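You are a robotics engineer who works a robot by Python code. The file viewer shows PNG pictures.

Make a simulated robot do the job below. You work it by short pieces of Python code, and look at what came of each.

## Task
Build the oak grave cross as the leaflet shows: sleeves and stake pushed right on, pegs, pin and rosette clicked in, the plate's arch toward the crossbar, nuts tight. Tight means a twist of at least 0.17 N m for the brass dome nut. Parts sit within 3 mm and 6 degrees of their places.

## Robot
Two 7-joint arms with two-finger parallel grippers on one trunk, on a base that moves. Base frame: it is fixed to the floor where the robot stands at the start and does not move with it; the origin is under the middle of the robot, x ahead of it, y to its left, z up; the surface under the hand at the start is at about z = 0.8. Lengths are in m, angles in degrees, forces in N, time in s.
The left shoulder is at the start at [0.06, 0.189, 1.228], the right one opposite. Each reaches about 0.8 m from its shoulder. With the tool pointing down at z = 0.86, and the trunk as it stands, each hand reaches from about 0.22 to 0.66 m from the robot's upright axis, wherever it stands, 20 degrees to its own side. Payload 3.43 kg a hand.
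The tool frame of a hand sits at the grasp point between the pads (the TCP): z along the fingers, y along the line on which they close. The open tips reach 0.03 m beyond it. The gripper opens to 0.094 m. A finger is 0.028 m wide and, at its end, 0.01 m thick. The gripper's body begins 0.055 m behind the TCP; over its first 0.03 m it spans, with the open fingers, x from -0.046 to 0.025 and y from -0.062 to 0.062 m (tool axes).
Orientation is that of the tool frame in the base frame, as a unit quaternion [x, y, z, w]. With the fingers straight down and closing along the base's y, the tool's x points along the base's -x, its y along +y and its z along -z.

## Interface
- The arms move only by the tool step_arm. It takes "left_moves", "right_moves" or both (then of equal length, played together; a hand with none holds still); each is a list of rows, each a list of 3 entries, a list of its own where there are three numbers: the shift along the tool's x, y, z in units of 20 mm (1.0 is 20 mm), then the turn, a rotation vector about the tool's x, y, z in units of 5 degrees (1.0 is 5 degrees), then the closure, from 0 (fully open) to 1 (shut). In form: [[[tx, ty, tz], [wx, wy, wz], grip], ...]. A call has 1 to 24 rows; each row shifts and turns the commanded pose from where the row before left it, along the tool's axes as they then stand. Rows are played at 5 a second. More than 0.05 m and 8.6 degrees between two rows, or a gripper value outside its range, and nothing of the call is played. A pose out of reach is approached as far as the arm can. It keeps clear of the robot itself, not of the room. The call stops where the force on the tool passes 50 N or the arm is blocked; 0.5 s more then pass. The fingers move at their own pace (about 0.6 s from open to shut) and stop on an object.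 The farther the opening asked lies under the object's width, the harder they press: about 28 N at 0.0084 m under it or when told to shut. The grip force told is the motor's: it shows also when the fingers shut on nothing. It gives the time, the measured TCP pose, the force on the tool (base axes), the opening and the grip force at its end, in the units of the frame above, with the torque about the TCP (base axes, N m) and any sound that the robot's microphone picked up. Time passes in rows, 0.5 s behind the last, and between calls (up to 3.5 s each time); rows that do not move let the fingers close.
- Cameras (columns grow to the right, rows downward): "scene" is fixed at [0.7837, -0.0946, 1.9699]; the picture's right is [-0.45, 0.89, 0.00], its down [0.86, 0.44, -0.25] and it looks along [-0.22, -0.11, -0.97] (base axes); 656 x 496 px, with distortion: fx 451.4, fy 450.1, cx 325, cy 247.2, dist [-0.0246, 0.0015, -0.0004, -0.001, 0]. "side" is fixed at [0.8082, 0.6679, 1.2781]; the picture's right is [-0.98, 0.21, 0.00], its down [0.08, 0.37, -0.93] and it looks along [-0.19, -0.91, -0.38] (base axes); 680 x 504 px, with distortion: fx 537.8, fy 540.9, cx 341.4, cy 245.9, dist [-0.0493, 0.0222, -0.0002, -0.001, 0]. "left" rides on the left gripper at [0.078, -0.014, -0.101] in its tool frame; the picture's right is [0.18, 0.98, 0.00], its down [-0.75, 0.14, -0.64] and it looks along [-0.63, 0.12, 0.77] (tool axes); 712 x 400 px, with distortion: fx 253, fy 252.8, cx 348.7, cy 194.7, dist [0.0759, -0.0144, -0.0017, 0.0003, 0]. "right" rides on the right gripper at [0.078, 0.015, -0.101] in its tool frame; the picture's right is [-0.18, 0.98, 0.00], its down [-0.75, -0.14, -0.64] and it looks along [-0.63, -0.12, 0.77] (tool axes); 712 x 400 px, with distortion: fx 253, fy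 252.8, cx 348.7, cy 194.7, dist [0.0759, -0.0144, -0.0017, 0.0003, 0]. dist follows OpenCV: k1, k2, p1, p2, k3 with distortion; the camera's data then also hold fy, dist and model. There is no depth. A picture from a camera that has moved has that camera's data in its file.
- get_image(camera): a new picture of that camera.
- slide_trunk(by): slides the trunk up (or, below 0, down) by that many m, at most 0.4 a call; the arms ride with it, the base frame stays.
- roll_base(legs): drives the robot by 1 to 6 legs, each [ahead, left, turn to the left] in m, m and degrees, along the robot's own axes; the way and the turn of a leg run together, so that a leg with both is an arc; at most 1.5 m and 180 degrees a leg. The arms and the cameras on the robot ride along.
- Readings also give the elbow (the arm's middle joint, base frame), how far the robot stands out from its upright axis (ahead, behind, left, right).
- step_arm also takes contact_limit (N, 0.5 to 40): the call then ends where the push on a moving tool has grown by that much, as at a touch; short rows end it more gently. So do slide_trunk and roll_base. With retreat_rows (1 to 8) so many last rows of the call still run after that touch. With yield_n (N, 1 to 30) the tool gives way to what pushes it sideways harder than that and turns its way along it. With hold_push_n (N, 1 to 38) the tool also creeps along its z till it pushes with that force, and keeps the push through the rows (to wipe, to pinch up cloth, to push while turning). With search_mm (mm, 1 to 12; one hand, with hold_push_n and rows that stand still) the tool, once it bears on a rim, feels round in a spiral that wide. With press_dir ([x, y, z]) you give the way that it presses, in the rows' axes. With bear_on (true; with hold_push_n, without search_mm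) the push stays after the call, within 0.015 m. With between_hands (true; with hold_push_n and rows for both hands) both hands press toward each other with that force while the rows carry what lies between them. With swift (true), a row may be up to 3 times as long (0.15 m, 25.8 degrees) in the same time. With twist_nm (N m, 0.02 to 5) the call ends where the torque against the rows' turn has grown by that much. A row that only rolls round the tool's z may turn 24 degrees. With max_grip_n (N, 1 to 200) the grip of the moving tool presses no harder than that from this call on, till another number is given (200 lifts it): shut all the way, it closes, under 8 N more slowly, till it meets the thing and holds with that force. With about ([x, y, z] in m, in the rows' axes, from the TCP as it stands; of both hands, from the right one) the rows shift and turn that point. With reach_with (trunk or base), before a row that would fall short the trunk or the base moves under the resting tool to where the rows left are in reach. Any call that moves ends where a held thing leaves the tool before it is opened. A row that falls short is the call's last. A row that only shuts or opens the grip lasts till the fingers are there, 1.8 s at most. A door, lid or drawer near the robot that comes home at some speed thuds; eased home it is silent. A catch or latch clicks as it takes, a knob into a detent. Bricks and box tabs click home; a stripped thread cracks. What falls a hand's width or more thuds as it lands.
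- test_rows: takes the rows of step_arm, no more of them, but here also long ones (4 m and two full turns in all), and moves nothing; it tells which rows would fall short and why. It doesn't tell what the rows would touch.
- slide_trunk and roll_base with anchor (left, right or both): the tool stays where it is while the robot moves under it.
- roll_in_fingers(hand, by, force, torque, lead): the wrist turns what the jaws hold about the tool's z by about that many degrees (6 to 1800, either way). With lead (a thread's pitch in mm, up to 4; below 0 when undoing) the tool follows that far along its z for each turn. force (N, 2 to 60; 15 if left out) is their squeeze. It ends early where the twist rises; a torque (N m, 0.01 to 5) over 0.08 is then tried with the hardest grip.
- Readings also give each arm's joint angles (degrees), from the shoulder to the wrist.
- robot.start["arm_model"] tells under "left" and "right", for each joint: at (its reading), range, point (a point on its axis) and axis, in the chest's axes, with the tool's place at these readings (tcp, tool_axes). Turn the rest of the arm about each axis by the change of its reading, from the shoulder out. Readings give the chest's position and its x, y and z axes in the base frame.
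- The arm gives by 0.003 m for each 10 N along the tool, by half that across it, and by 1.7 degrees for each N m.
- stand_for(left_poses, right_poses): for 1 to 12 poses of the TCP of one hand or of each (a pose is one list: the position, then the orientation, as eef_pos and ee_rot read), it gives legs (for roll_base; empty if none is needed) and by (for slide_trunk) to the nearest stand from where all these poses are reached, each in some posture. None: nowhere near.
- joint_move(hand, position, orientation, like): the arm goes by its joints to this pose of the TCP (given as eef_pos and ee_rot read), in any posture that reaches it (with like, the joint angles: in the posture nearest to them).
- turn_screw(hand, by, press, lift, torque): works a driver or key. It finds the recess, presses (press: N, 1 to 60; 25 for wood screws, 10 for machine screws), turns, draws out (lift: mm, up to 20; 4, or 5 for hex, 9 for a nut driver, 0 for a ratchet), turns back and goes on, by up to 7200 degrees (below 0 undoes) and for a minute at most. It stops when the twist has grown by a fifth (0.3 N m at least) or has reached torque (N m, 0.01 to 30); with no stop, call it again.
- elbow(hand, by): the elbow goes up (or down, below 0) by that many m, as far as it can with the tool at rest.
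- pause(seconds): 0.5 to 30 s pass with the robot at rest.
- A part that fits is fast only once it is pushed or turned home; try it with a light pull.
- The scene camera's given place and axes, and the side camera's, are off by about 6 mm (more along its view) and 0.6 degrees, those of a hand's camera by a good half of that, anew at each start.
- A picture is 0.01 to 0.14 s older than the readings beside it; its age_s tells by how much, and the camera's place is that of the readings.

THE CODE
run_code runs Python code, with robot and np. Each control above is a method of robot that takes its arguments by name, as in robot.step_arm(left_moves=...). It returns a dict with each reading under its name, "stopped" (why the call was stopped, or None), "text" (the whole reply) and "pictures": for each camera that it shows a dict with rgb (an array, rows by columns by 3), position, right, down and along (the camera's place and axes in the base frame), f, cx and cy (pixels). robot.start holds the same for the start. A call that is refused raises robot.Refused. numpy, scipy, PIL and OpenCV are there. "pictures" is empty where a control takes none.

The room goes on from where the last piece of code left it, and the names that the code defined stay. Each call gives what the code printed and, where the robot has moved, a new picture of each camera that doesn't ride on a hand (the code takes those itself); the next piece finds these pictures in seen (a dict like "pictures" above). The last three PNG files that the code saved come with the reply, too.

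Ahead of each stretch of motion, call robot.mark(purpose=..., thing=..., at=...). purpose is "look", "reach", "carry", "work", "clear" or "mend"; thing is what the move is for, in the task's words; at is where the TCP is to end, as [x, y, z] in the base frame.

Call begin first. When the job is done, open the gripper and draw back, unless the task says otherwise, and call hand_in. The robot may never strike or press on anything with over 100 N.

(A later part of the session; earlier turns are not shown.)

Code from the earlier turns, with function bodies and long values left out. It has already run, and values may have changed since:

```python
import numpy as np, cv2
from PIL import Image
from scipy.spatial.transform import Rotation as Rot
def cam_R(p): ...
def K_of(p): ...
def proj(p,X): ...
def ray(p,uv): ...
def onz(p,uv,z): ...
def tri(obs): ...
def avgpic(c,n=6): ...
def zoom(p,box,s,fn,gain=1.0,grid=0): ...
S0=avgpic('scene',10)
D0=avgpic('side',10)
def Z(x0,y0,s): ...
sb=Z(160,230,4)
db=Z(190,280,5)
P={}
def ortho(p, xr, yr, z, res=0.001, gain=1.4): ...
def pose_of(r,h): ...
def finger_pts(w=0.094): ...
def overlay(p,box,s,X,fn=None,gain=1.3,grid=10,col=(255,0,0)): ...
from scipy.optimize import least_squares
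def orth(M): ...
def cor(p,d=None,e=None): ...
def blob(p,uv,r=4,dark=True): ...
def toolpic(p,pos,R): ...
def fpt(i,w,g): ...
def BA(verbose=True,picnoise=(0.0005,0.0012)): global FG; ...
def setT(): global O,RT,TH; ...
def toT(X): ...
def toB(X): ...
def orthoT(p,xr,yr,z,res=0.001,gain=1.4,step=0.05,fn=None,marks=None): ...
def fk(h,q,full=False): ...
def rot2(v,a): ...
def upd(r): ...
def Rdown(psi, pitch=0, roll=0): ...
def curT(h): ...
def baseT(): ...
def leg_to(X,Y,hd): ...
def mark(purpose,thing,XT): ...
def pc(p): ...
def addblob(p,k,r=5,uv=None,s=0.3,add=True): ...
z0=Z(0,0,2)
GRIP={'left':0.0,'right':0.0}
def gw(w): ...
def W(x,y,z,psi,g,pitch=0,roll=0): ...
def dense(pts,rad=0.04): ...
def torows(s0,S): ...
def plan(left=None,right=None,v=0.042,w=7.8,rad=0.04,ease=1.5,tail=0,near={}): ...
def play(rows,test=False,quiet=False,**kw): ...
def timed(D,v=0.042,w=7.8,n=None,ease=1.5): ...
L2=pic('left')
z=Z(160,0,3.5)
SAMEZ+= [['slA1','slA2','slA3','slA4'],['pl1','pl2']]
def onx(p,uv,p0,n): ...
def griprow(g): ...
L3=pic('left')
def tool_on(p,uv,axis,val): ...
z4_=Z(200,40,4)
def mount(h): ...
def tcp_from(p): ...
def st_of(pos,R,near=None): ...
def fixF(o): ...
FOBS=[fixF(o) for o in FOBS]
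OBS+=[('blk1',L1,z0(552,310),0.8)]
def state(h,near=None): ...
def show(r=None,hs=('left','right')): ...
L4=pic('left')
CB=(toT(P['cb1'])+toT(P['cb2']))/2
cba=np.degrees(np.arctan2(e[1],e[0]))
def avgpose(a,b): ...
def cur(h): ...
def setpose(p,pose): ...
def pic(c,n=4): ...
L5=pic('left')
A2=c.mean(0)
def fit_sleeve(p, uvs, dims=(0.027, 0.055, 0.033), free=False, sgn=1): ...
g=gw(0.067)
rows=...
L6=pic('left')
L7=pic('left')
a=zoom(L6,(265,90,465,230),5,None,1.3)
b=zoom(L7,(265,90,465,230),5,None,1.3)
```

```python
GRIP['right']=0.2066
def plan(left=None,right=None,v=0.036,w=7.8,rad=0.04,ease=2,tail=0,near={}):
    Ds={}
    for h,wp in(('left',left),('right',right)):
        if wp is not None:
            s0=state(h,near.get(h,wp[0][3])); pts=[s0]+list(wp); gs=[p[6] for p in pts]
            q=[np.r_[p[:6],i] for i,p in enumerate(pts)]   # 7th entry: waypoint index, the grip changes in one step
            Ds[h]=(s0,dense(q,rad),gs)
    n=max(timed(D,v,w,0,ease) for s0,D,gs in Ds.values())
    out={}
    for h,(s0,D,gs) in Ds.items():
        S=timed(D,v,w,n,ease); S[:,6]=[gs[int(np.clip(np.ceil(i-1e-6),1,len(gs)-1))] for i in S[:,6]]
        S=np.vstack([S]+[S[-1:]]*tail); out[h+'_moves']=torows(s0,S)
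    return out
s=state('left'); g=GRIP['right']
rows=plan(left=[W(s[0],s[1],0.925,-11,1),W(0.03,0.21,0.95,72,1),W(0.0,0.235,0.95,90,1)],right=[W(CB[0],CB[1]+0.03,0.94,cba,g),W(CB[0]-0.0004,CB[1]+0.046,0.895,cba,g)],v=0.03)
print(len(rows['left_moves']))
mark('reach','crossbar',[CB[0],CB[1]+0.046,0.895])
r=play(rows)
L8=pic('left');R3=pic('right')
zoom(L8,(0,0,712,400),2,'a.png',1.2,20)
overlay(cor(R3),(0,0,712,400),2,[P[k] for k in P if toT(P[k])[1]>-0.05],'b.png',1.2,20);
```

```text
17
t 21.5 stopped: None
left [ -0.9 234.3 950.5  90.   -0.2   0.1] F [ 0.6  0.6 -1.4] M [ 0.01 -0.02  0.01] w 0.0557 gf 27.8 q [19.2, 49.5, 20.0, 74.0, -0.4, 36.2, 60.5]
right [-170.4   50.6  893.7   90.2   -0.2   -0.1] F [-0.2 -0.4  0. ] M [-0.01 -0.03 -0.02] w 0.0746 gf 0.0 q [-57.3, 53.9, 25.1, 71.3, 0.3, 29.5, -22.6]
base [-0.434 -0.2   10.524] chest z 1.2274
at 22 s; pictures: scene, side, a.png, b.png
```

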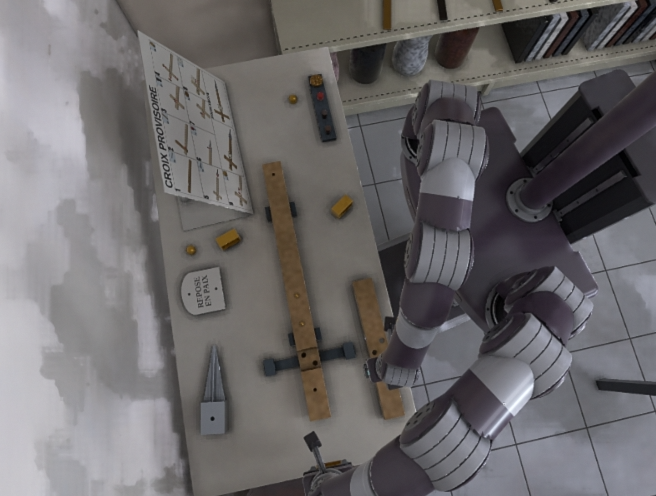

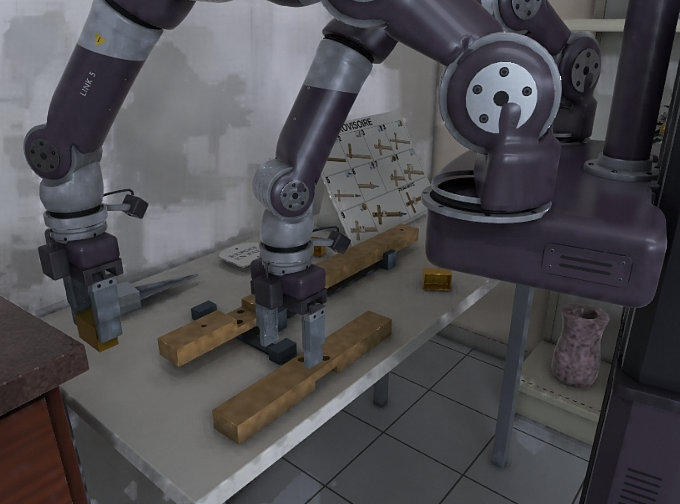

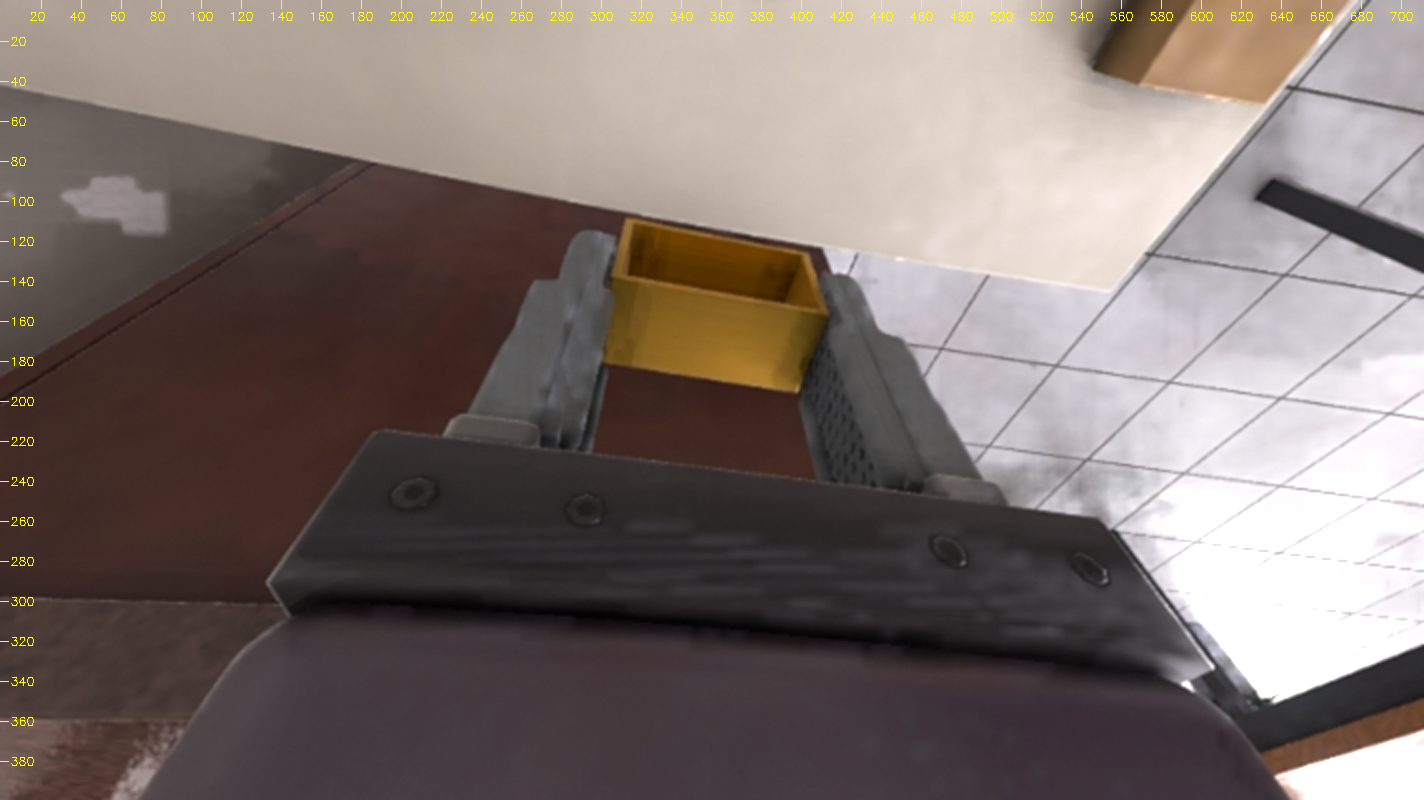

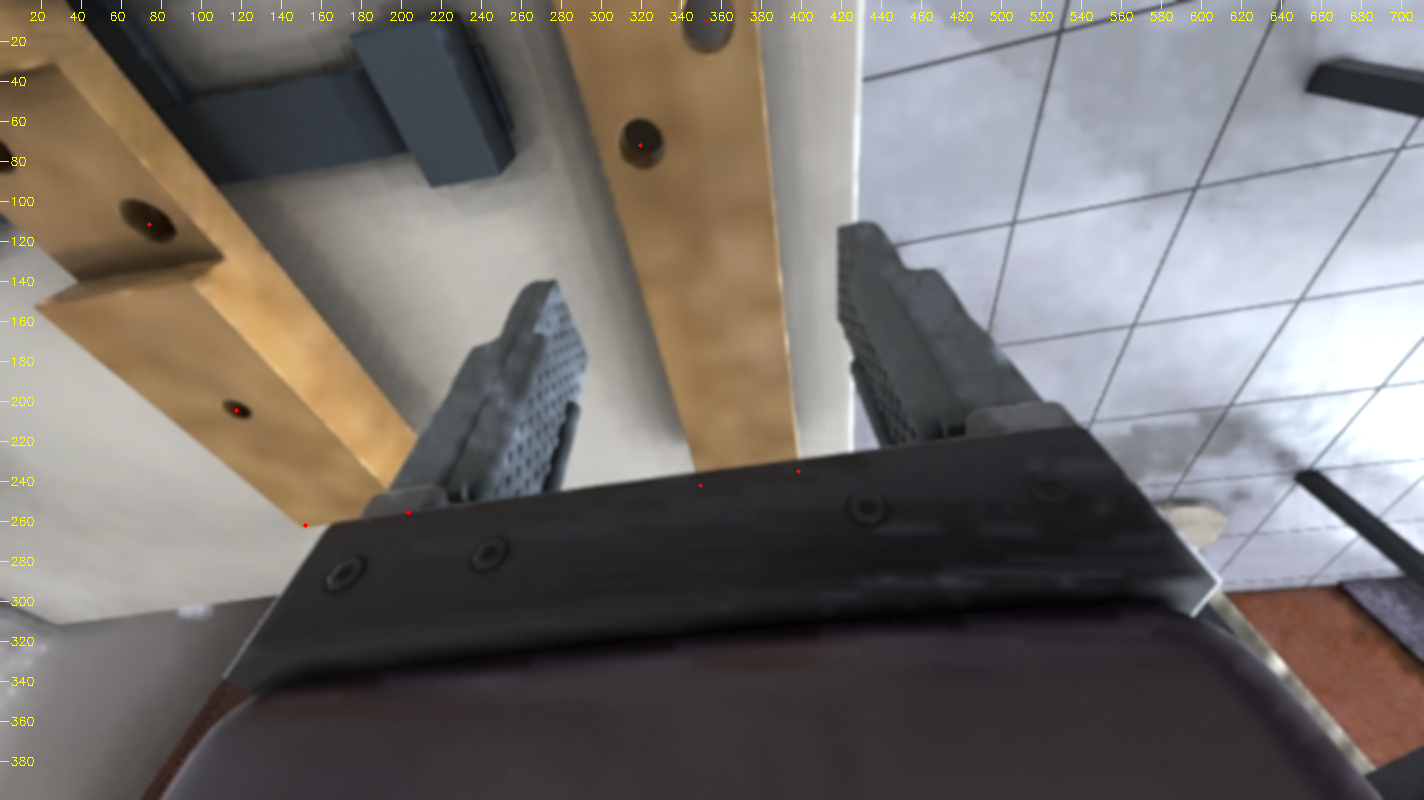

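```python
from scipy.ndimage import map_coordinates, gaussian_filter
def circ(p,X,r0,dr=0.0025,sign=1,arc=None,ch=None,ret=False):
    # fit a circle in the level plane through X (base frame); sign=1: darker inside
    q=cor(p); g=p['rgb'].astype(float); g=g.mean(2) if ch is None else g@np.array(ch,float); c=np.array(X,float).copy(); rad=r0
    for it in range(3):
        th=np.linspace(0,2*np.pi,48,endpoint=False) if arc is None else np.radians(np.linspace(arc[0],arc[1],36))+TH
        rr=np.linspace(max(rad-dr,0.0003),rad+dr,41); E=[]
        for t in th:
            d=np.array([np.cos(t),np.sin(t),0]); uv=proj(q,c+rr[:,None]*d)
            if uv.min()<1 or uv[:,0].max()>g.shape[1]-2 or uv[:,1].max()>g.shape[0]-2: continue
            v=map_coordinates(g,[uv[:,1],uv[:,0]],order=1); dv=gaussian_filter(sign*np.gradient(v),2); i=dv.argmax()
            w_=np.clip(dv-0.6*dv[i],0,None)*(np.abs(np.arange(41)-i)<9)
            if w_.sum()>0: E.append((c+(w_@rr/w_.sum())*d)[:2])
        E=np.array(E)
        s=least_squares(lambda v:np.linalg.norm(E-v[:2],axis=1)-v[2],[c[0],c[1],rad],loss='soft_l1',f_scale=0.0002)
        c[:2]=s.x[:2]; rad=s.x[2]; dr=max(dr*0.7,0.0015)
    return c,rad,np.median(np.abs(s.fun)),proj(q,c)[0]
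def addcirc(p,k,r0,s=0.4,add=True,**kw):
    c,rad,e,uv=circ(p,P[k],r0,**kw); print(k,'shift',((c-P[k])@RT*1e3).round(2),'r',round(rad*1e3,2),'e',round(e*1e3,2),uv.round(1))
    if add: OBS.append((k,p,tuple(uv),s))
    return c
addcirc(R3,'cb1',0.0065);addcirc(R3,'cb2',0.0065,s=1.0);addcirc(R3,'lap2',0.0065);addcirc(R3,'roshole',0.004)
addcirc(L5,'roshole',0.004,s=0.7)
for p,k,uv in [(L5,'head1',(1093,215)),(L5,'head2',(1262,58)),(L5,'plc2',(177,187)),(L5,'blk1',(589,205)),(L8,'cbC',(1141,84)),(L8,'cbD',(1265,102)),(R3,'head1',(305,527))]:
    print(k,(np.array(z0(*uv))-proj(cor(p),P[k])[0]).round(1)); OBS.append((k,p,z0(*uv),0.8))
addblob(L5,'pl2',6,add=False) if False else None
for i,uv in {4:(556,280),5:(588,358),0:(838,226),1:(838,317)}.items(): FOBS.append((R3,R3['tcp'],0.0746,i,z0(*uv),1.5))
SAMEZ.append(['roshole','head1','head2','foot1','foot2']); SAMEZ.append(['cb1','cbA','cbB','cbC','cbD'])
sd=BA(picnoise=(0.0007,0.0017))
for k in ['pinhole','roshole','lap1','lap2','cb1','cb2','head1','head2','cbA','cbB','cbC','cbD','blk1','blk3']: print(k,(toT(P[k])*1e3).round(1),(sd[k]*1e3).round(1))
Sc=cor(S0);Dc=cor(D0)
for a,b in [(sb(617,393),db(457,137)),(sb(640,391),db(484,150)),(sb(647,438),db(422,177))]:
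    X,e=tri([(Sc,a),(Dc,b)]);print('side block',(toT(X)*1e3).round(1))
orthoT(pc(R3),(-0.21,0.04),(-0.03,0.15),P['cb1'][2],0.00025,1.2,0.01,'a.png');
```

```text
cb1 shift [-0.48  0.11  0.  ] r 6.58 e 0.1 [320.5  72.1]
cb2 shift [-0.59  0.33  0.  ] r 6.75 e 0.11 [353.6  10.3]
lap2 shift [-0.66 -0.88  0.  ] r 6.22 e 0.08 [ 73.7 110.1]
roshole shift [-0.42 -0.27  0.  ] r 4.01 e 0.14 [117.9 204.3]
roshole shift [ 0.91 -0.82  0.  ] r 4.45 e 0.05 [506.8  14.8]
head1 [-1.3  0.9]
head2 [-2.3  1.5]
plc2 [2.2 0.8]
blk1 [-1.1 -0.1]
cbC [0.6 0.8]
cbD [0.3 0.3]
head1 [0.1 1.2]
cost 42.2 n 235
scene [ 0.7  3.7 11.8] [ 0.35  0.26 -0.58] sd [3.2 2.8 2.1] [0.14 0.17 0.05]
side [ 4.8 -3.3  1. ] [-0.06 -0.44 -0.29] sd [1.2 1.9 1.3] [0.06 0.06 0.07]
left [-3.9  2.4  2.5] [ 0.43  0.02 -0.1 ] sd [0.4 1.4 1.7] [0.18 0.11 0.1 ]
right [-1.1  2.6  5.3] [ 0.1  -0.01 -0.41] sd [0.4 1.4 1.6] [0.16 0.09 0.1 ]
FG [-0.4  1.  -1.1 -0.6  0.3]
bad [('scene', 'lap2', array([ 0.1, -0.5]), np.float64(2.521696418484396)), ('left', 'blk1', array([-0.8, -2.2]), np.float64(2.748907480405549))]
picnoise [[0.01, 0.29, 0.01, 0.04, -0.0, -0.04], [0.06, 0.18, 0.25, 0.02, -0.04, -0.01], [-0.65, 0.22, 0.36, 0.01, 0.03, 0.01], [-0.06, -0.04, 0.07, -0.01, 0.02, 0.0], [-0.27, 0.49, 0.14, 0.04, 0.04, -0.01], [0.02, -0.19, 0.05, -0.03, -0.01, -0.02], [-0.14, -0.28, -0.07, -0.02, 0.0, 0.01], [0.36, -0.58, -0.45, -0.02, -0.02, 0.01], [-0.21, -0.02, 0.13, 0.01, -0.0, 0.02], [0.31, 0.08, -0.53, -0.0, -0.01, 0.0], [-0.1, 0.06, 0.11, 0.01, 0.01, -0.0]]
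pinhole [  -1.  -484.4  852.5] [0.7 0.6 2. ]
roshole [ -0.4  71.4 852.5] [0.7 0.5 2. ]
lap1 [ 11.1 -12.6 837.6] [0.7 0.6 2.1]
lap2 [-12.6  11.6 837.6] [0.7 0.5 2.1]
cb1 [-159.1   16.6  830. ] [0.6 0.4 2. ]
cb2 [-182.9   -7.7  830. ] [0.6 0.5 2. ]
head1 [ 24.1 138.2 852.2] [0.9 0.6 2.1]
head2 [-24.6 137.9 852.5] [0.8 0.7 2. ]
cbA [-145.4 -165.4  830. ] [1. 1. 2.]
cbB [-193.4 -165.2  829.9] [1.  0.9 2. ]
cbC [-148.2  173.2  830. ] [0.8 0.8 2. ]
cbD [-196.   172.   829.9] [0.9 0.8 2. ]
blk1 [110.2 -20.6 824.7] [1.2 0.7 2.8]
blk3 [ 87.7 -20.8 803.9] [2.4 0.6 5.6]
side block [-26.6 -70.9 834.7]
side block [-40.9 -69.4 835.2]
side block [-39.6 -40.9 836.6]
at 22 s; pictures: a.png
```

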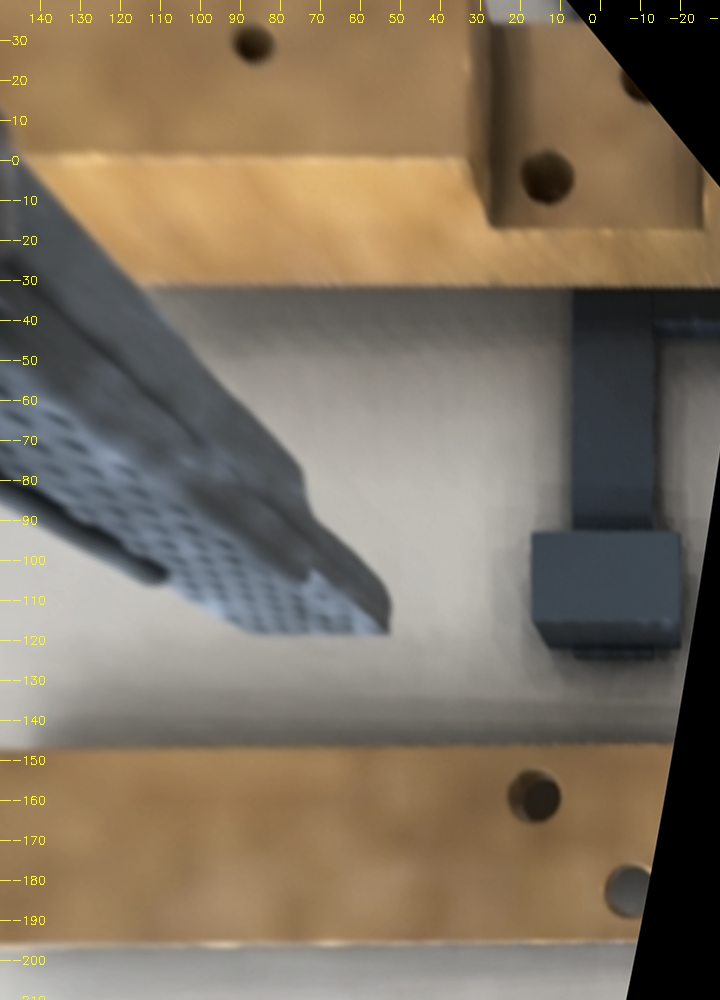

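```python
CB=(toT(P['cb1'])+toT(P['cb2']))/2; LAP=(toT(P['lap1'])+toT(P['lap2']))/2
e=toT(P['cbC'])+toT(P['cbD'])-toT(P['cbA'])-toT(P['cbB']); cba=np.degrees(np.arctan2(e[1],e[0]))
e=toT(P['roshole'])-toT(P['pinhole']); poa=np.degrees(np.arctan2(e[1],e[0])); print(CB,cba,LAP,poa)
gp=CB+0.047*np.array([np.cos(np.radians(cba)),np.sin(np.radians(cba)),0])
mark('reach','crossbar',[gp[0],gp[1],0.8415])
g=GRIP['right']
rows=plan(right=[W(gp[0],gp[1],0.8415,cba,g)],v=0.022,ease=1)
rows['right_moves']+=[griprow(g),griprow(1)]
r=play(rows)
R4=pic('right')
mark('carry','crossbar',[-0.047,0,0.895])
r=play({'right_moves':[[[0,0,-d],[0,0,0],1.0] for d in(0.1,0.2,0.3,0.3,0.1)]})
R5=pic('right')
a=zoom(R4,(200,0,520,240),3,None,1.2); b=zoom(R5,(200,0,520,240),3,None,1.2)
Image.fromarray(np.vstack([a,b])).save('a.png')
```

```text
[-0.17102829  0.00446406  0.83001357] 90.45850803949794 [-0.00076588 -0.00046752  0.83760029] 89.93341363132946
t 23.8 stopped: None
right [-171.9   50.3  841.1   90.6    0.3    0. ] F [-0.1 -0.7  2.1] M [-0.23 -0.08 -0.03] w 0.0496 gf 28.3 q [-57.6, 62.7, 24.9, 65.3, -0.4, 27.2, -22.2]
base [-0.434 -0.2   10.524] chest z 1.2274
t 25.1 stopped: None
right [-172.5   50.5  861.6   90.7    0.1    0.1] F [-0.2  0.5 -3.2] M [ 0.15 -0.03 -0.01] w 0.0496 gf 28.0 q [-57.6, 59.2, 25.2, 67.7, -0.2, 27.9, -22.3]
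base [-0.434 -0.2   10.524] chest z 1.2274
at 25 s; pictures: scene, side, a.png
```

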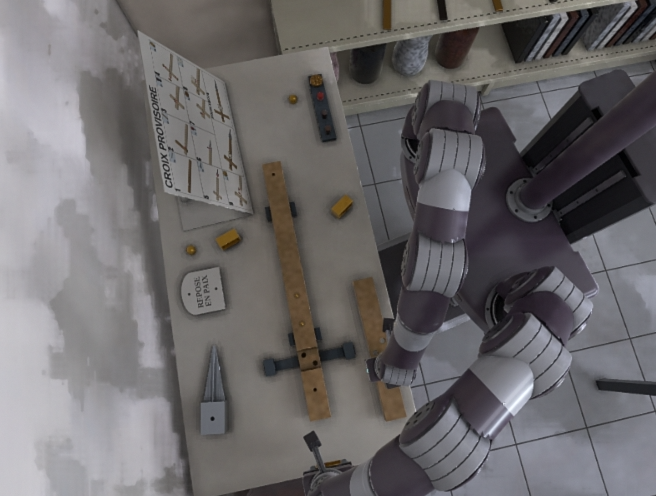

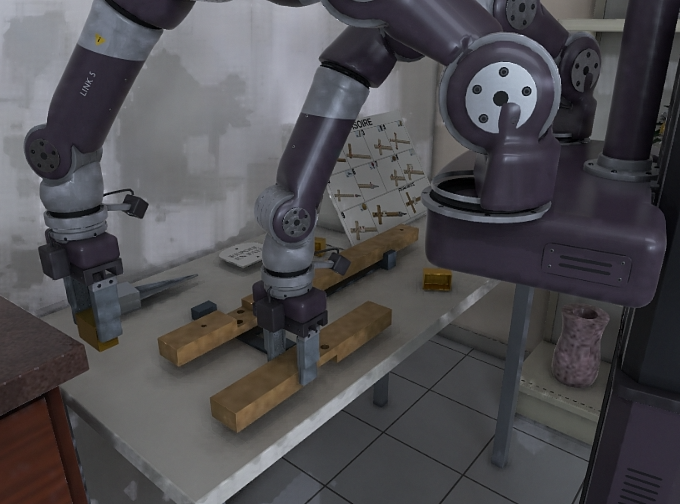

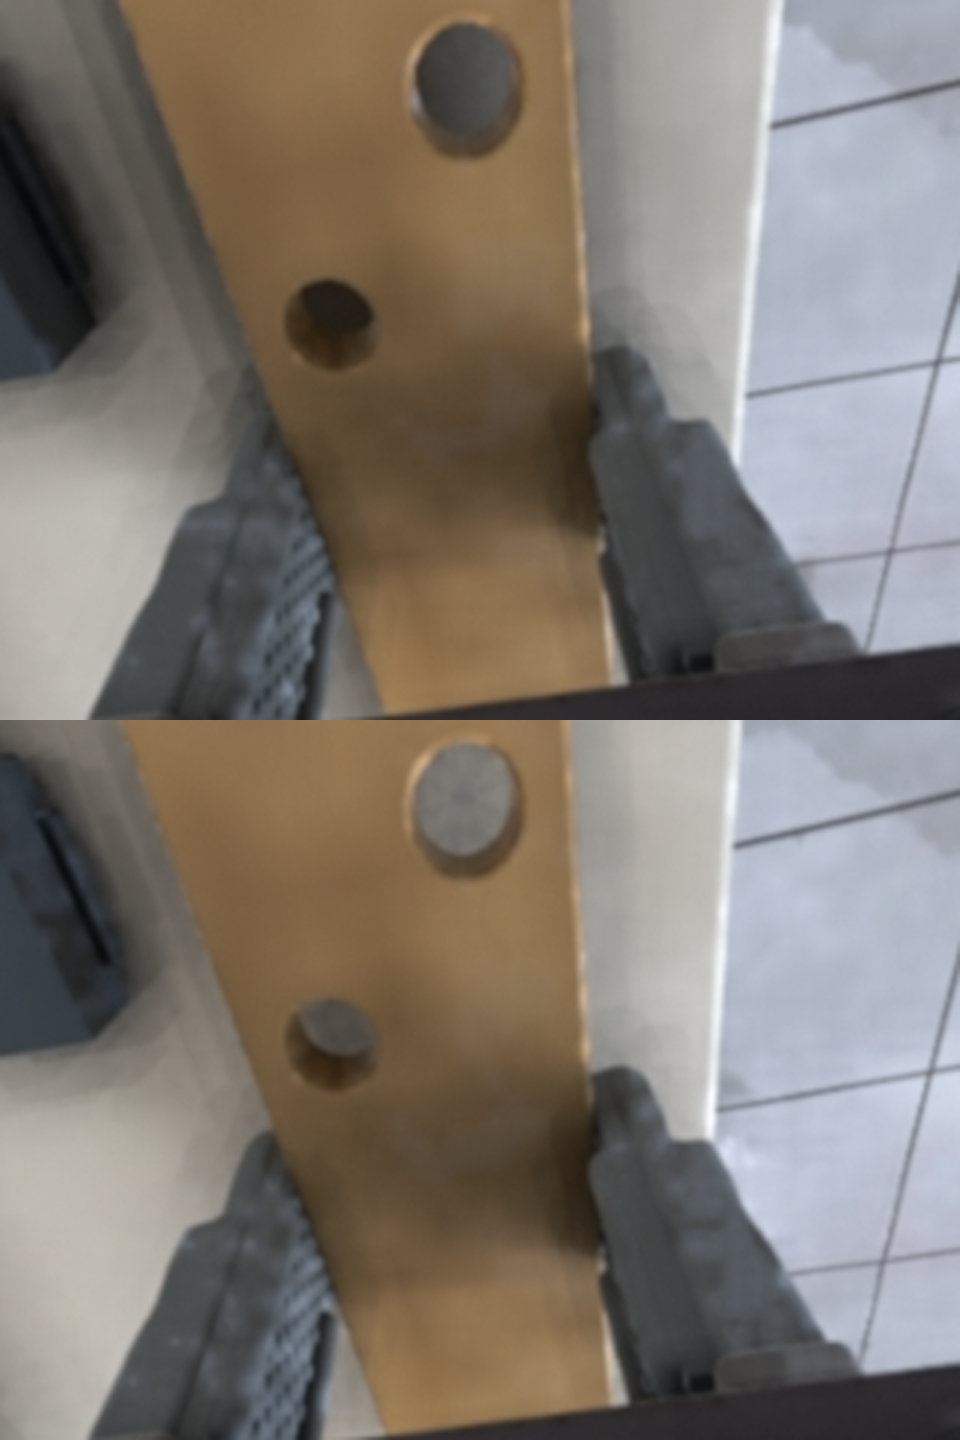

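```python
def inhand_circ(p,xt,r0,**kw):
    pos,R=p['tcp']; c,rad,e,uv=circ(p,pos+R@np.array(xt),r0,**kw); return (c-pos)@R,rad,e
ztop=R4['tcp'][0][2]-P['cb1'][2]
for p in (R4,R5):
    h1=inhand_circ(p,[0.034,-0.012,ztop],0.0065); h2=inhand_circ(p,[0.058,0.012,ztop],0.0065)
    print((h1[0]*1e3).round(1),round(h1[1]*1e3,2),(h2[0]*1e3).round(1),round(h2[1]*1e3,2))
CBH=(h1[0]+h2[0])/2; print('centre in hand',CBH*1e3)
tx=LAP[0]-CBH[0]
rows=plan(right=[W(-0.168,0.049,0.922,95,1),W(tx-0.01,LAP[1]+0.004,0.922,172,1),W(tx,LAP[1],0.915,poa+90,1),W(tx,LAP[1],0.896,poa+90,1)],v=0.025,w=7,rad=0.025)
play(rows,test=True)
r=play(rows)
R6=pic('right'); D2=pic('side',6)
zoom(R6,(0,0,712,400),2,'a.png',1.2,20); zoom(D2,(150,220,370,390),6,'b.png',1.6,20);
```

```text
[ 33.5 -11.8  11.2] 6.52 [57.1 12.6 11.1] 6.71
[ 33.6 -11.7  11.2] 6.57 [57.2 12.5 11.2] 6.81
centre in hand [45.36866394  0.41689512 11.15277281]
17 rows
every row is in reach
t 29.1 stopped: None
right [ -46.4   -0.6  895.8 -180.    -0.2   -0.2] F [-0.4  0.1 -3. ] M [ 0.01  0.17 -0.02] w 0.0496 gf 28.1 q [-41.0, 56.9, 22.8, 66.8, 0.1, 33.6, -128.5]
base [-0.434 -0.2   10.524] chest z 1.2269
at 29 s; pictures: scene, side, a.png, b.png
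```

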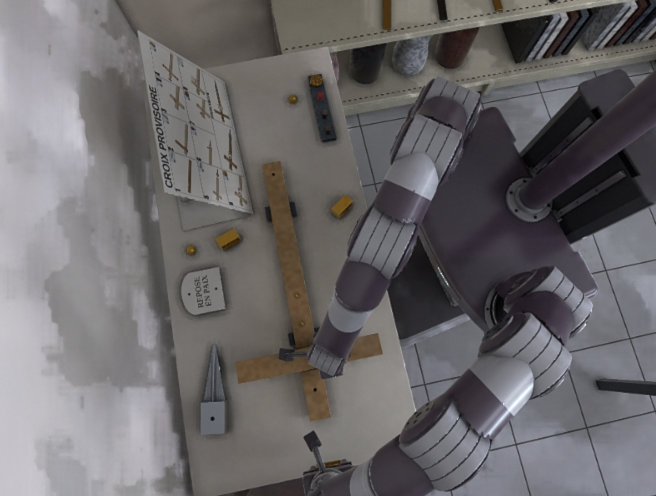

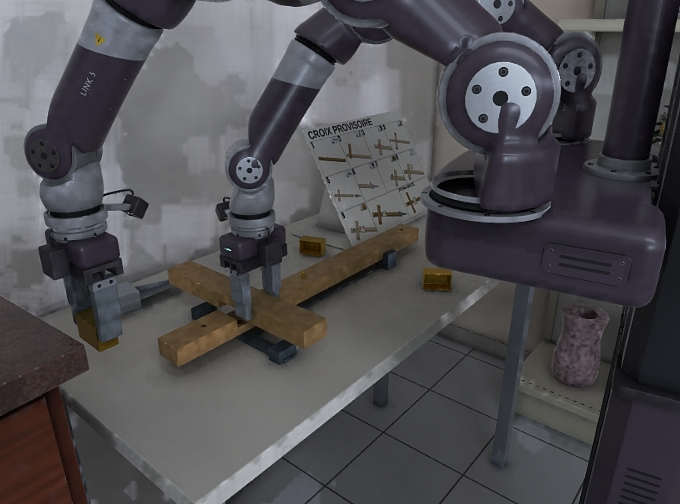

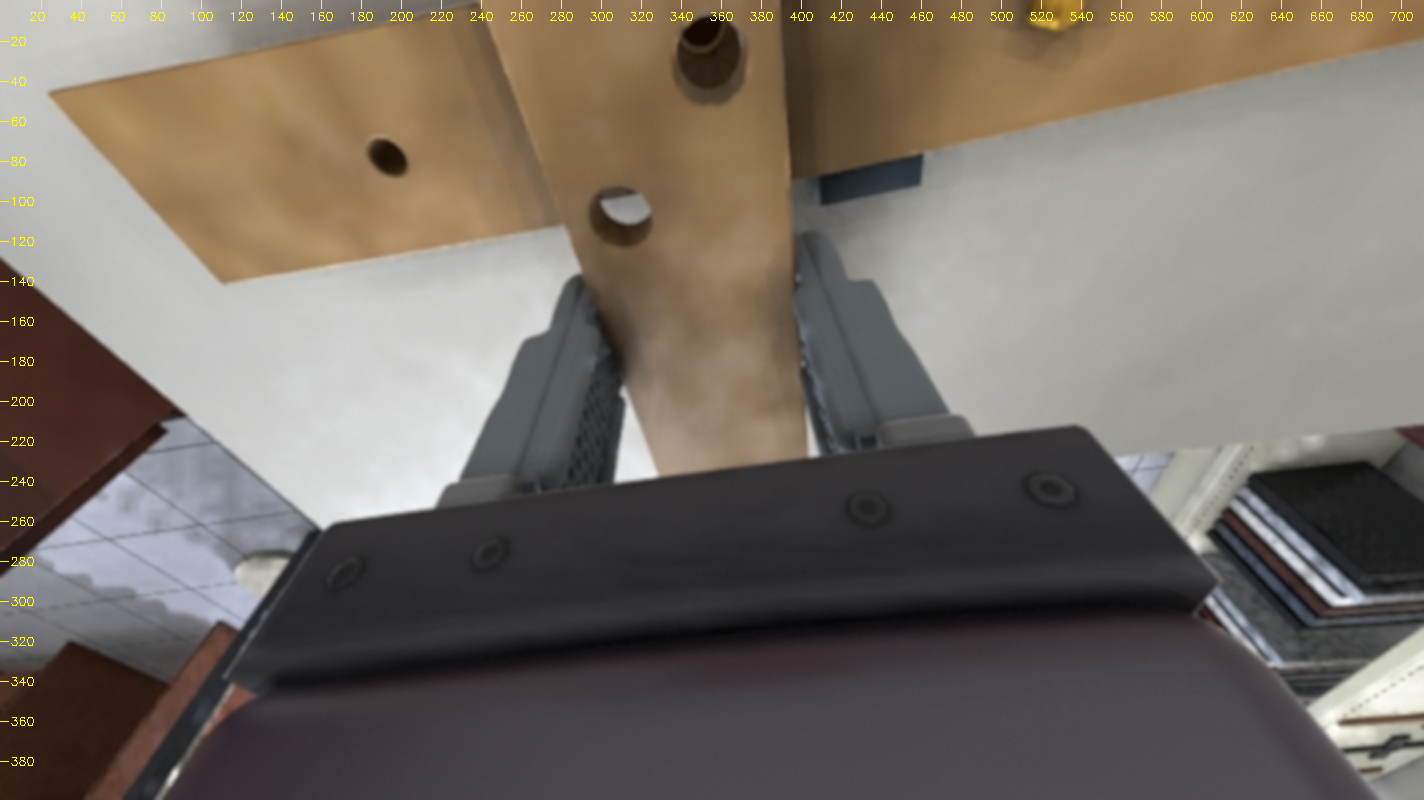

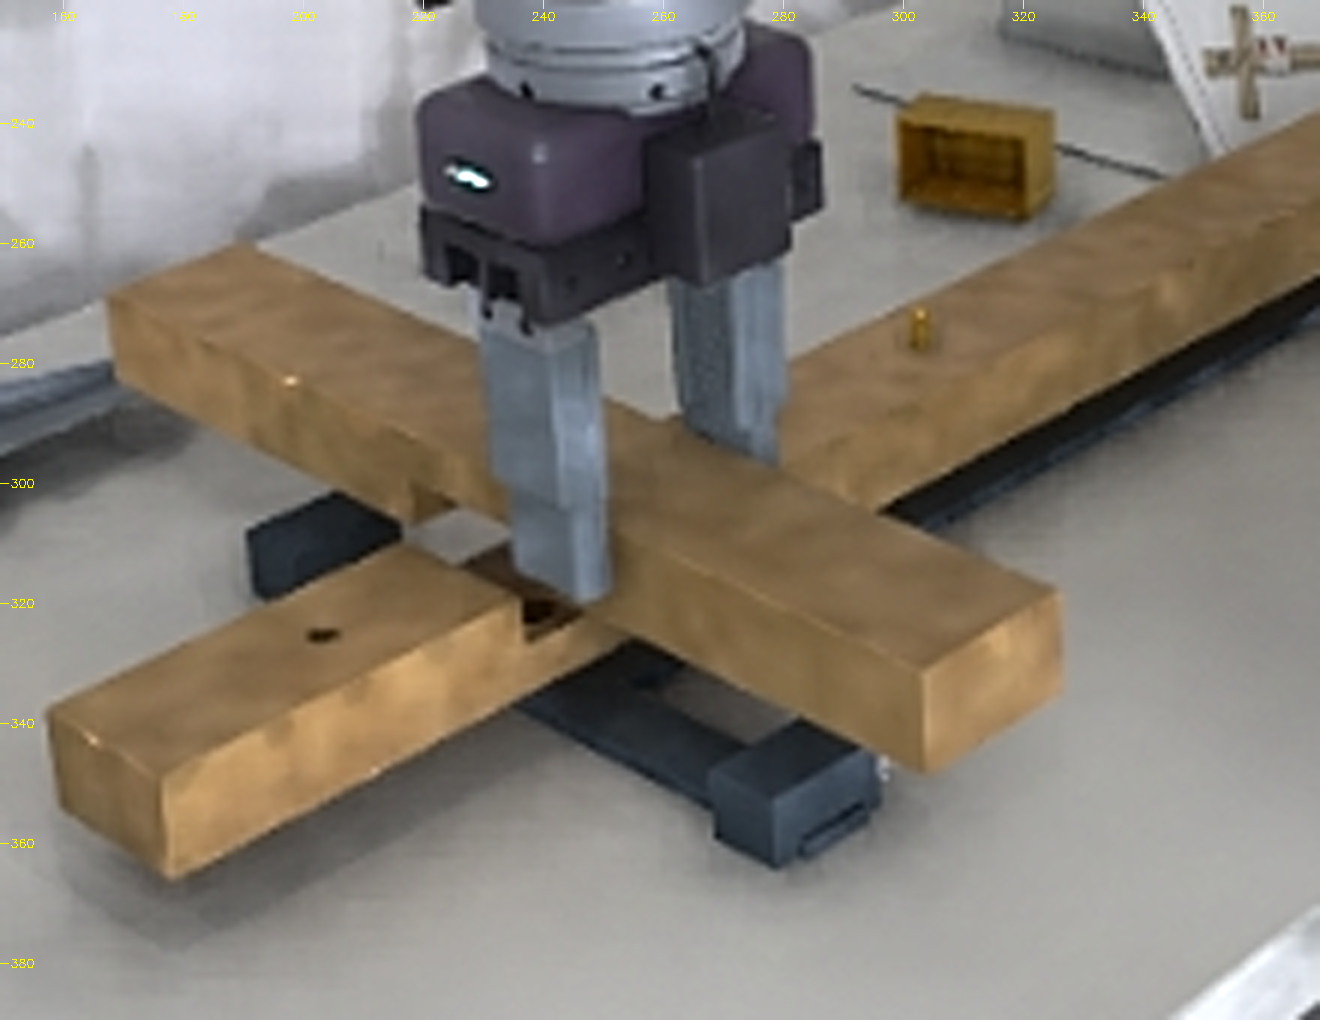

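```python
def edge_pts(p,A,B,n=15,dr=0.003,ch=None,sign=0,normal=None):
    # refine a straight edge A-B (base frame); offsets (m) along the level normal (left of A->B) or along `normal`
    q=cor(p); g=p['rgb'].astype(float); A=np.array(A);B=np.array(B); d=(B-A)/np.linalg.norm(B-A); nrm=np.cross([0,0,1.],d) if normal is None else np.array(normal,float)
    rr=np.linspace(-dr,dr,61); out=[]
    for t in np.linspace(0,1,n):
        uv=proj(q,A+(B-A)*t+rr[:,None]*nrm)
        if uv.min()<1 or uv[:,0].max()>g.shape[1]-2 or uv[:,1].max()>g.shape[0]-2: continue
        v=np.array([map_coordinates(g[...,k],[uv[:,1],uv[:,0]],order=1) for k in range(3)])
        if ch is None: dv=gaussian_filter(np.linalg.norm(np.gradient(v,axis=1),axis=0),2)
        else: dv=np.abs(gaussian_filter(np.gradient(np.array(ch)@v),2))
        i=dv.argmax(); w_=np.clip(dv-0.6*dv[i],0,None)*(np.abs(np.arange(61)-i)<12); out.append((t,w_@rr/w_.sum()))
    o=np.array(out); s=least_squares(lambda v:v[0]+(v[1]-v[0])*o[:,0]-o[:,1],[0,0],loss='soft_l1',f_scale=0.0001)
    return s.x,np.median(np.abs(s.fun))
addcirc(R6,'roshole',0.004,add=False)
zt=P['roshole'][2]
print('head corners',(toT(onz(cor(R6),[z0(48,93),z0(222,284)],zt))*1e3).round(1),(toT([P['head1'],P['head2']])*1e3).round(1))
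for a,b in [((-0.025,0.125),(-0.025,0.05)),((-0.025,-0.08),(-0.025,-0.17)),((0.024,0.13),(0.024,0.09)),((0.02,0.138),(-0.02,0.138))]:
    print(a,b,np.round(np.array(edge_pts(R6,toB([*a,zt]),toB([*b,zt]),ch=[1,0,-1])[0])*1e3,2))
h1=inhand_circ(R6,[0.034,-0.012,ztop],0.0065); h2=inhand_circ(R6,[0.058,0.012,ztop],0.0065)
pos,R=R6['tcp']
print('holes',(toT([pos+R@h1[0],pos+R@h2[0]])*1e3).round(1),(toT([P['lap2'],P['lap1']])*1e3).round(1))
zc=(pos+R@h1[0])[2]
for a,b in [((0.02,0.024),(-0.03,0.024)),((0.02,-0.025),(-0.03,-0.025))]:
    print(a,b,np.round(np.array(edge_pts(R6,toB([*a,zc]),toB([*b,zc]))[0])*1e3,2))
addcirc(R6,'lap1',0.0065,add=False,arc=(120,250))
```

```text
roshole shift [1.01 0.31 0.  ] r 4.35 e 0.04 [193.6  78.7]
head corners [[ 25.4 137.9 852.5]
 [-23.4 138.6 852.5]] [[ 24.1 138.2 852.2]
 [-24.6 137.9 852.5]]
(-0.025, 0.125) (-0.025, 0.05) [1.54 1.35]
(-0.025, -0.08) (-0.025, -0.17) [1.26 1.21]
(0.024, 0.13) (0.024, 0.09) [1.47 1.53]
(0.02, 0.138) (-0.02, 0.138) [-0.59 -0.73]
holes [[-12.9  11.2 884.4]
 [ 10.5 -12.8 884.4]] [[-12.6  11.6 837.6]
 [ 11.1 -12.6 837.6]]
(0.02, 0.024) (-0.03, 0.024) [0.11 0.32]
(0.02, -0.025) (-0.03, -0.025) [0.9  0.04]
lap1 shift [ 8.69 -3.61  0.  ] r 13.19 e 0.33 [355.9 -11.7]
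at 29 s; pictures: none, as the robot has not moved
```

```python
def rel(h,steps,g=None):
    # steps: list of table-frame shifts (m), optionally with a yaw (deg) as 4th entry
    pos,R=cur(h); rows=[]
    for s in steps:
        dz=s[3] if len(s)>3 else 0
        w=R.T@np.array([0,0,np.radians(dz)])
        rows.append([(R.T@(RT@np.array(s[:3],float))/0.02).tolist(),(np.degrees(w)/5).tolist(),float(GRIP[h] if g is None else g)])
        R=R@Rot.from_rotvec(w).as_matrix()
    return {h+'_moves':rows}
mark('carry','crossbar',[-0.0446,0,0.8637])
r=play(rel('right',[(0.0018,0.0006,-0.002)]+[(0,0,-0.004)]*6+[(0,0,-0.002)]*5),contact_limit=9)
R7=pic('right'); D2=pic('side',6)
zoom(R7,(0,0,712,400),2,'a.png',1.2,20); zoom(D2,(150,220,370,390),6,'b.png',1.6,20);
```

```text
t 32.2 stopped: stopped in row 12 (right hand): the force on the tool changed by as much as was asked; the commanded pose now lies on the row's line, as far along as the tool got
   ["stopped in row 12 (right hand): the force on the tool changed by as much as was asked; the commanded pose now lies on the row's line, as far along as the tool got"]
right [-44.2   0.5 863.9 179.8   0.2  -0. ] F [-2.  -0.6 -2.7] M [-0.02  0.01  0.  ] w 0.0496 gf 28.0 q [-40.9, 62.6, 22.4, 62.7, -0.3, 32.1, -128.1]
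base [-0.434 -0.2   10.524] chest z 1.2268
at 32 s; pictures: scene, side, a.png, b.png
```

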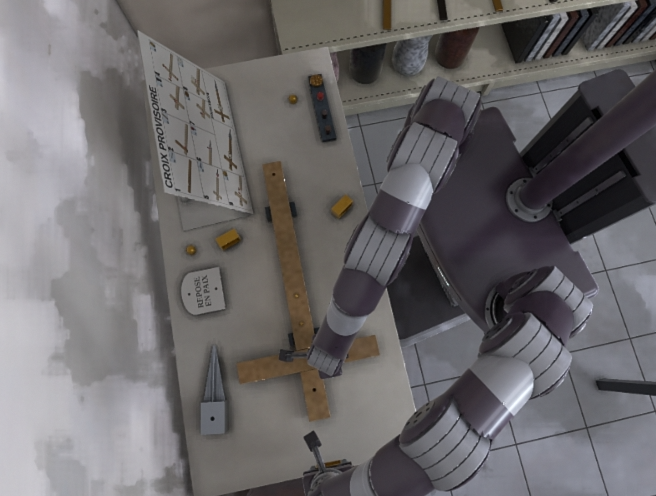

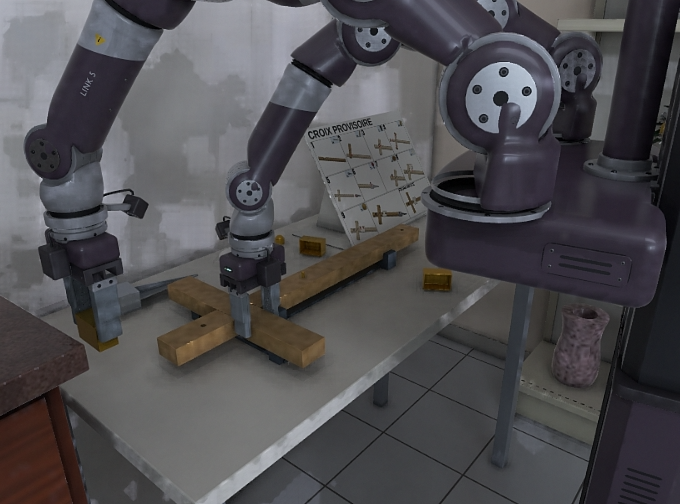

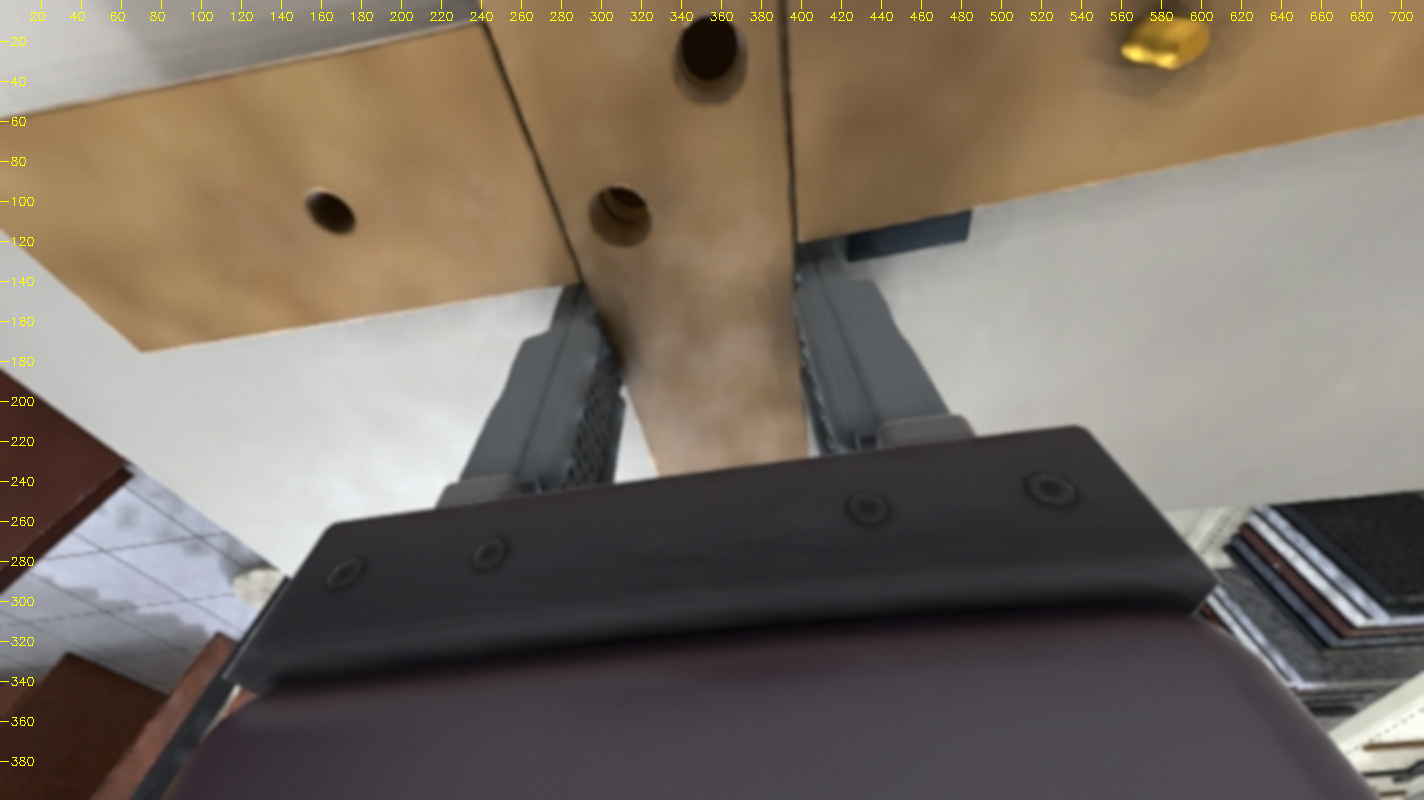

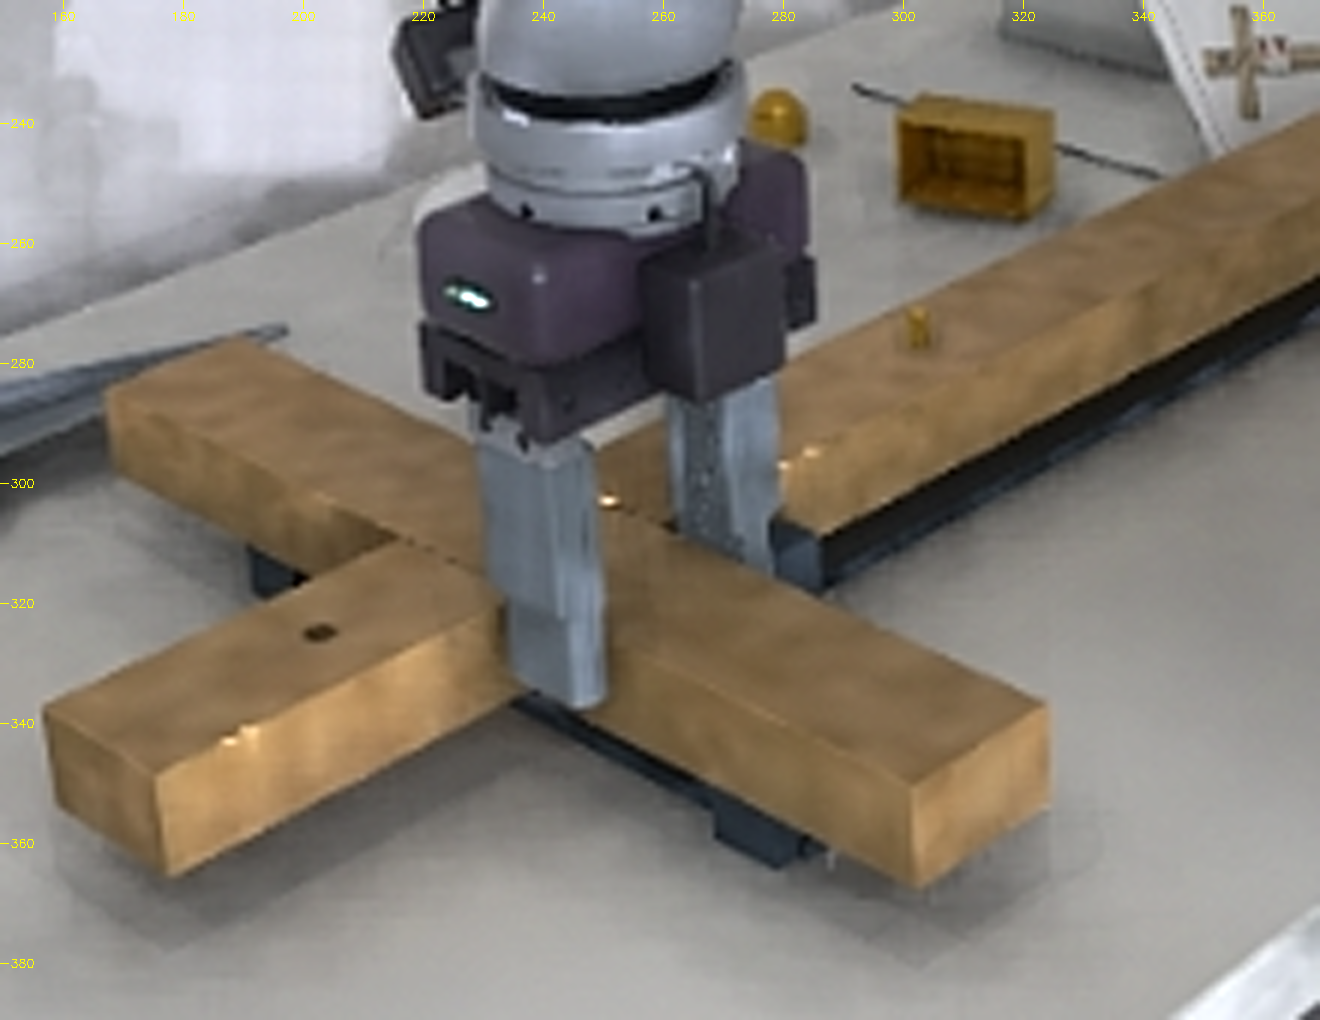

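```python
mark('work','crossbar',[-0.0446,0,0.8625])
r=play(rel('right',[(0.0003,0,-0.002),(0,0,-0.002),(0,0,0),(0,0,0)]))
PG1=toT(P['peg1']); print(PG1)
g=gw(0.057)
mark('reach','peg',[PG1[0],PG1[1],0.895])
s=state('right',180)
rows=plan(right=[W(s[0],s[1],0.925,180,g),W(-0.085,-0.30,0.95,140,g),W(PG1[0]+0.01,PG1[1]+0.02,0.935,92,gw(0.04)),W(PG1[0],PG1[1],0.895,90,gw(0.04))],v=0.042,rad=[0.03,0.15,0.04])
rows['right_moves']=[griprow(g)]+rows['right_moves']
play(rows,test=True)
r=play(rows)
R8=pic('right'); D3=pic('side',6); S3=pic('scene',6)
overlay(cor(R8),(180,0,560,240),3.5,[P[k] for k in['peg1','peg2','pin','ros']],'a.png',1.4,20);
```

```text
t 33.1 stopped: None
right [-44.2   0.4 863.7 179.8   0.3  -0.1] F [-3.9  0.1  6.4] M [-0.05 -0.01  0.03] w 0.0496 gf 28.0 q [-40.8, 62.7, 22.4, 62.6, -0.4, 31.9, -128.1]
base [-0.434 -0.2   10.524] chest z 1.2273
[-0.17058879 -0.59377039  0.83959542]
20 rows
every row is in reach
t 38.6 stopped: None
right [-169.1 -594.4  891.2   90.2   -0.1   -0.2] F [-0.2 -0.2 -0.3] M [-0.02 -0.01  0.03] w 0.0396 gf 0.1 q [62.5, 31.0, 44.4, 104.0, -11.4, 0.6, -130.8]
base [-0.434 -0.2   10.524] chest z 1.224
at 39 s; pictures: scene, side, a.png
```

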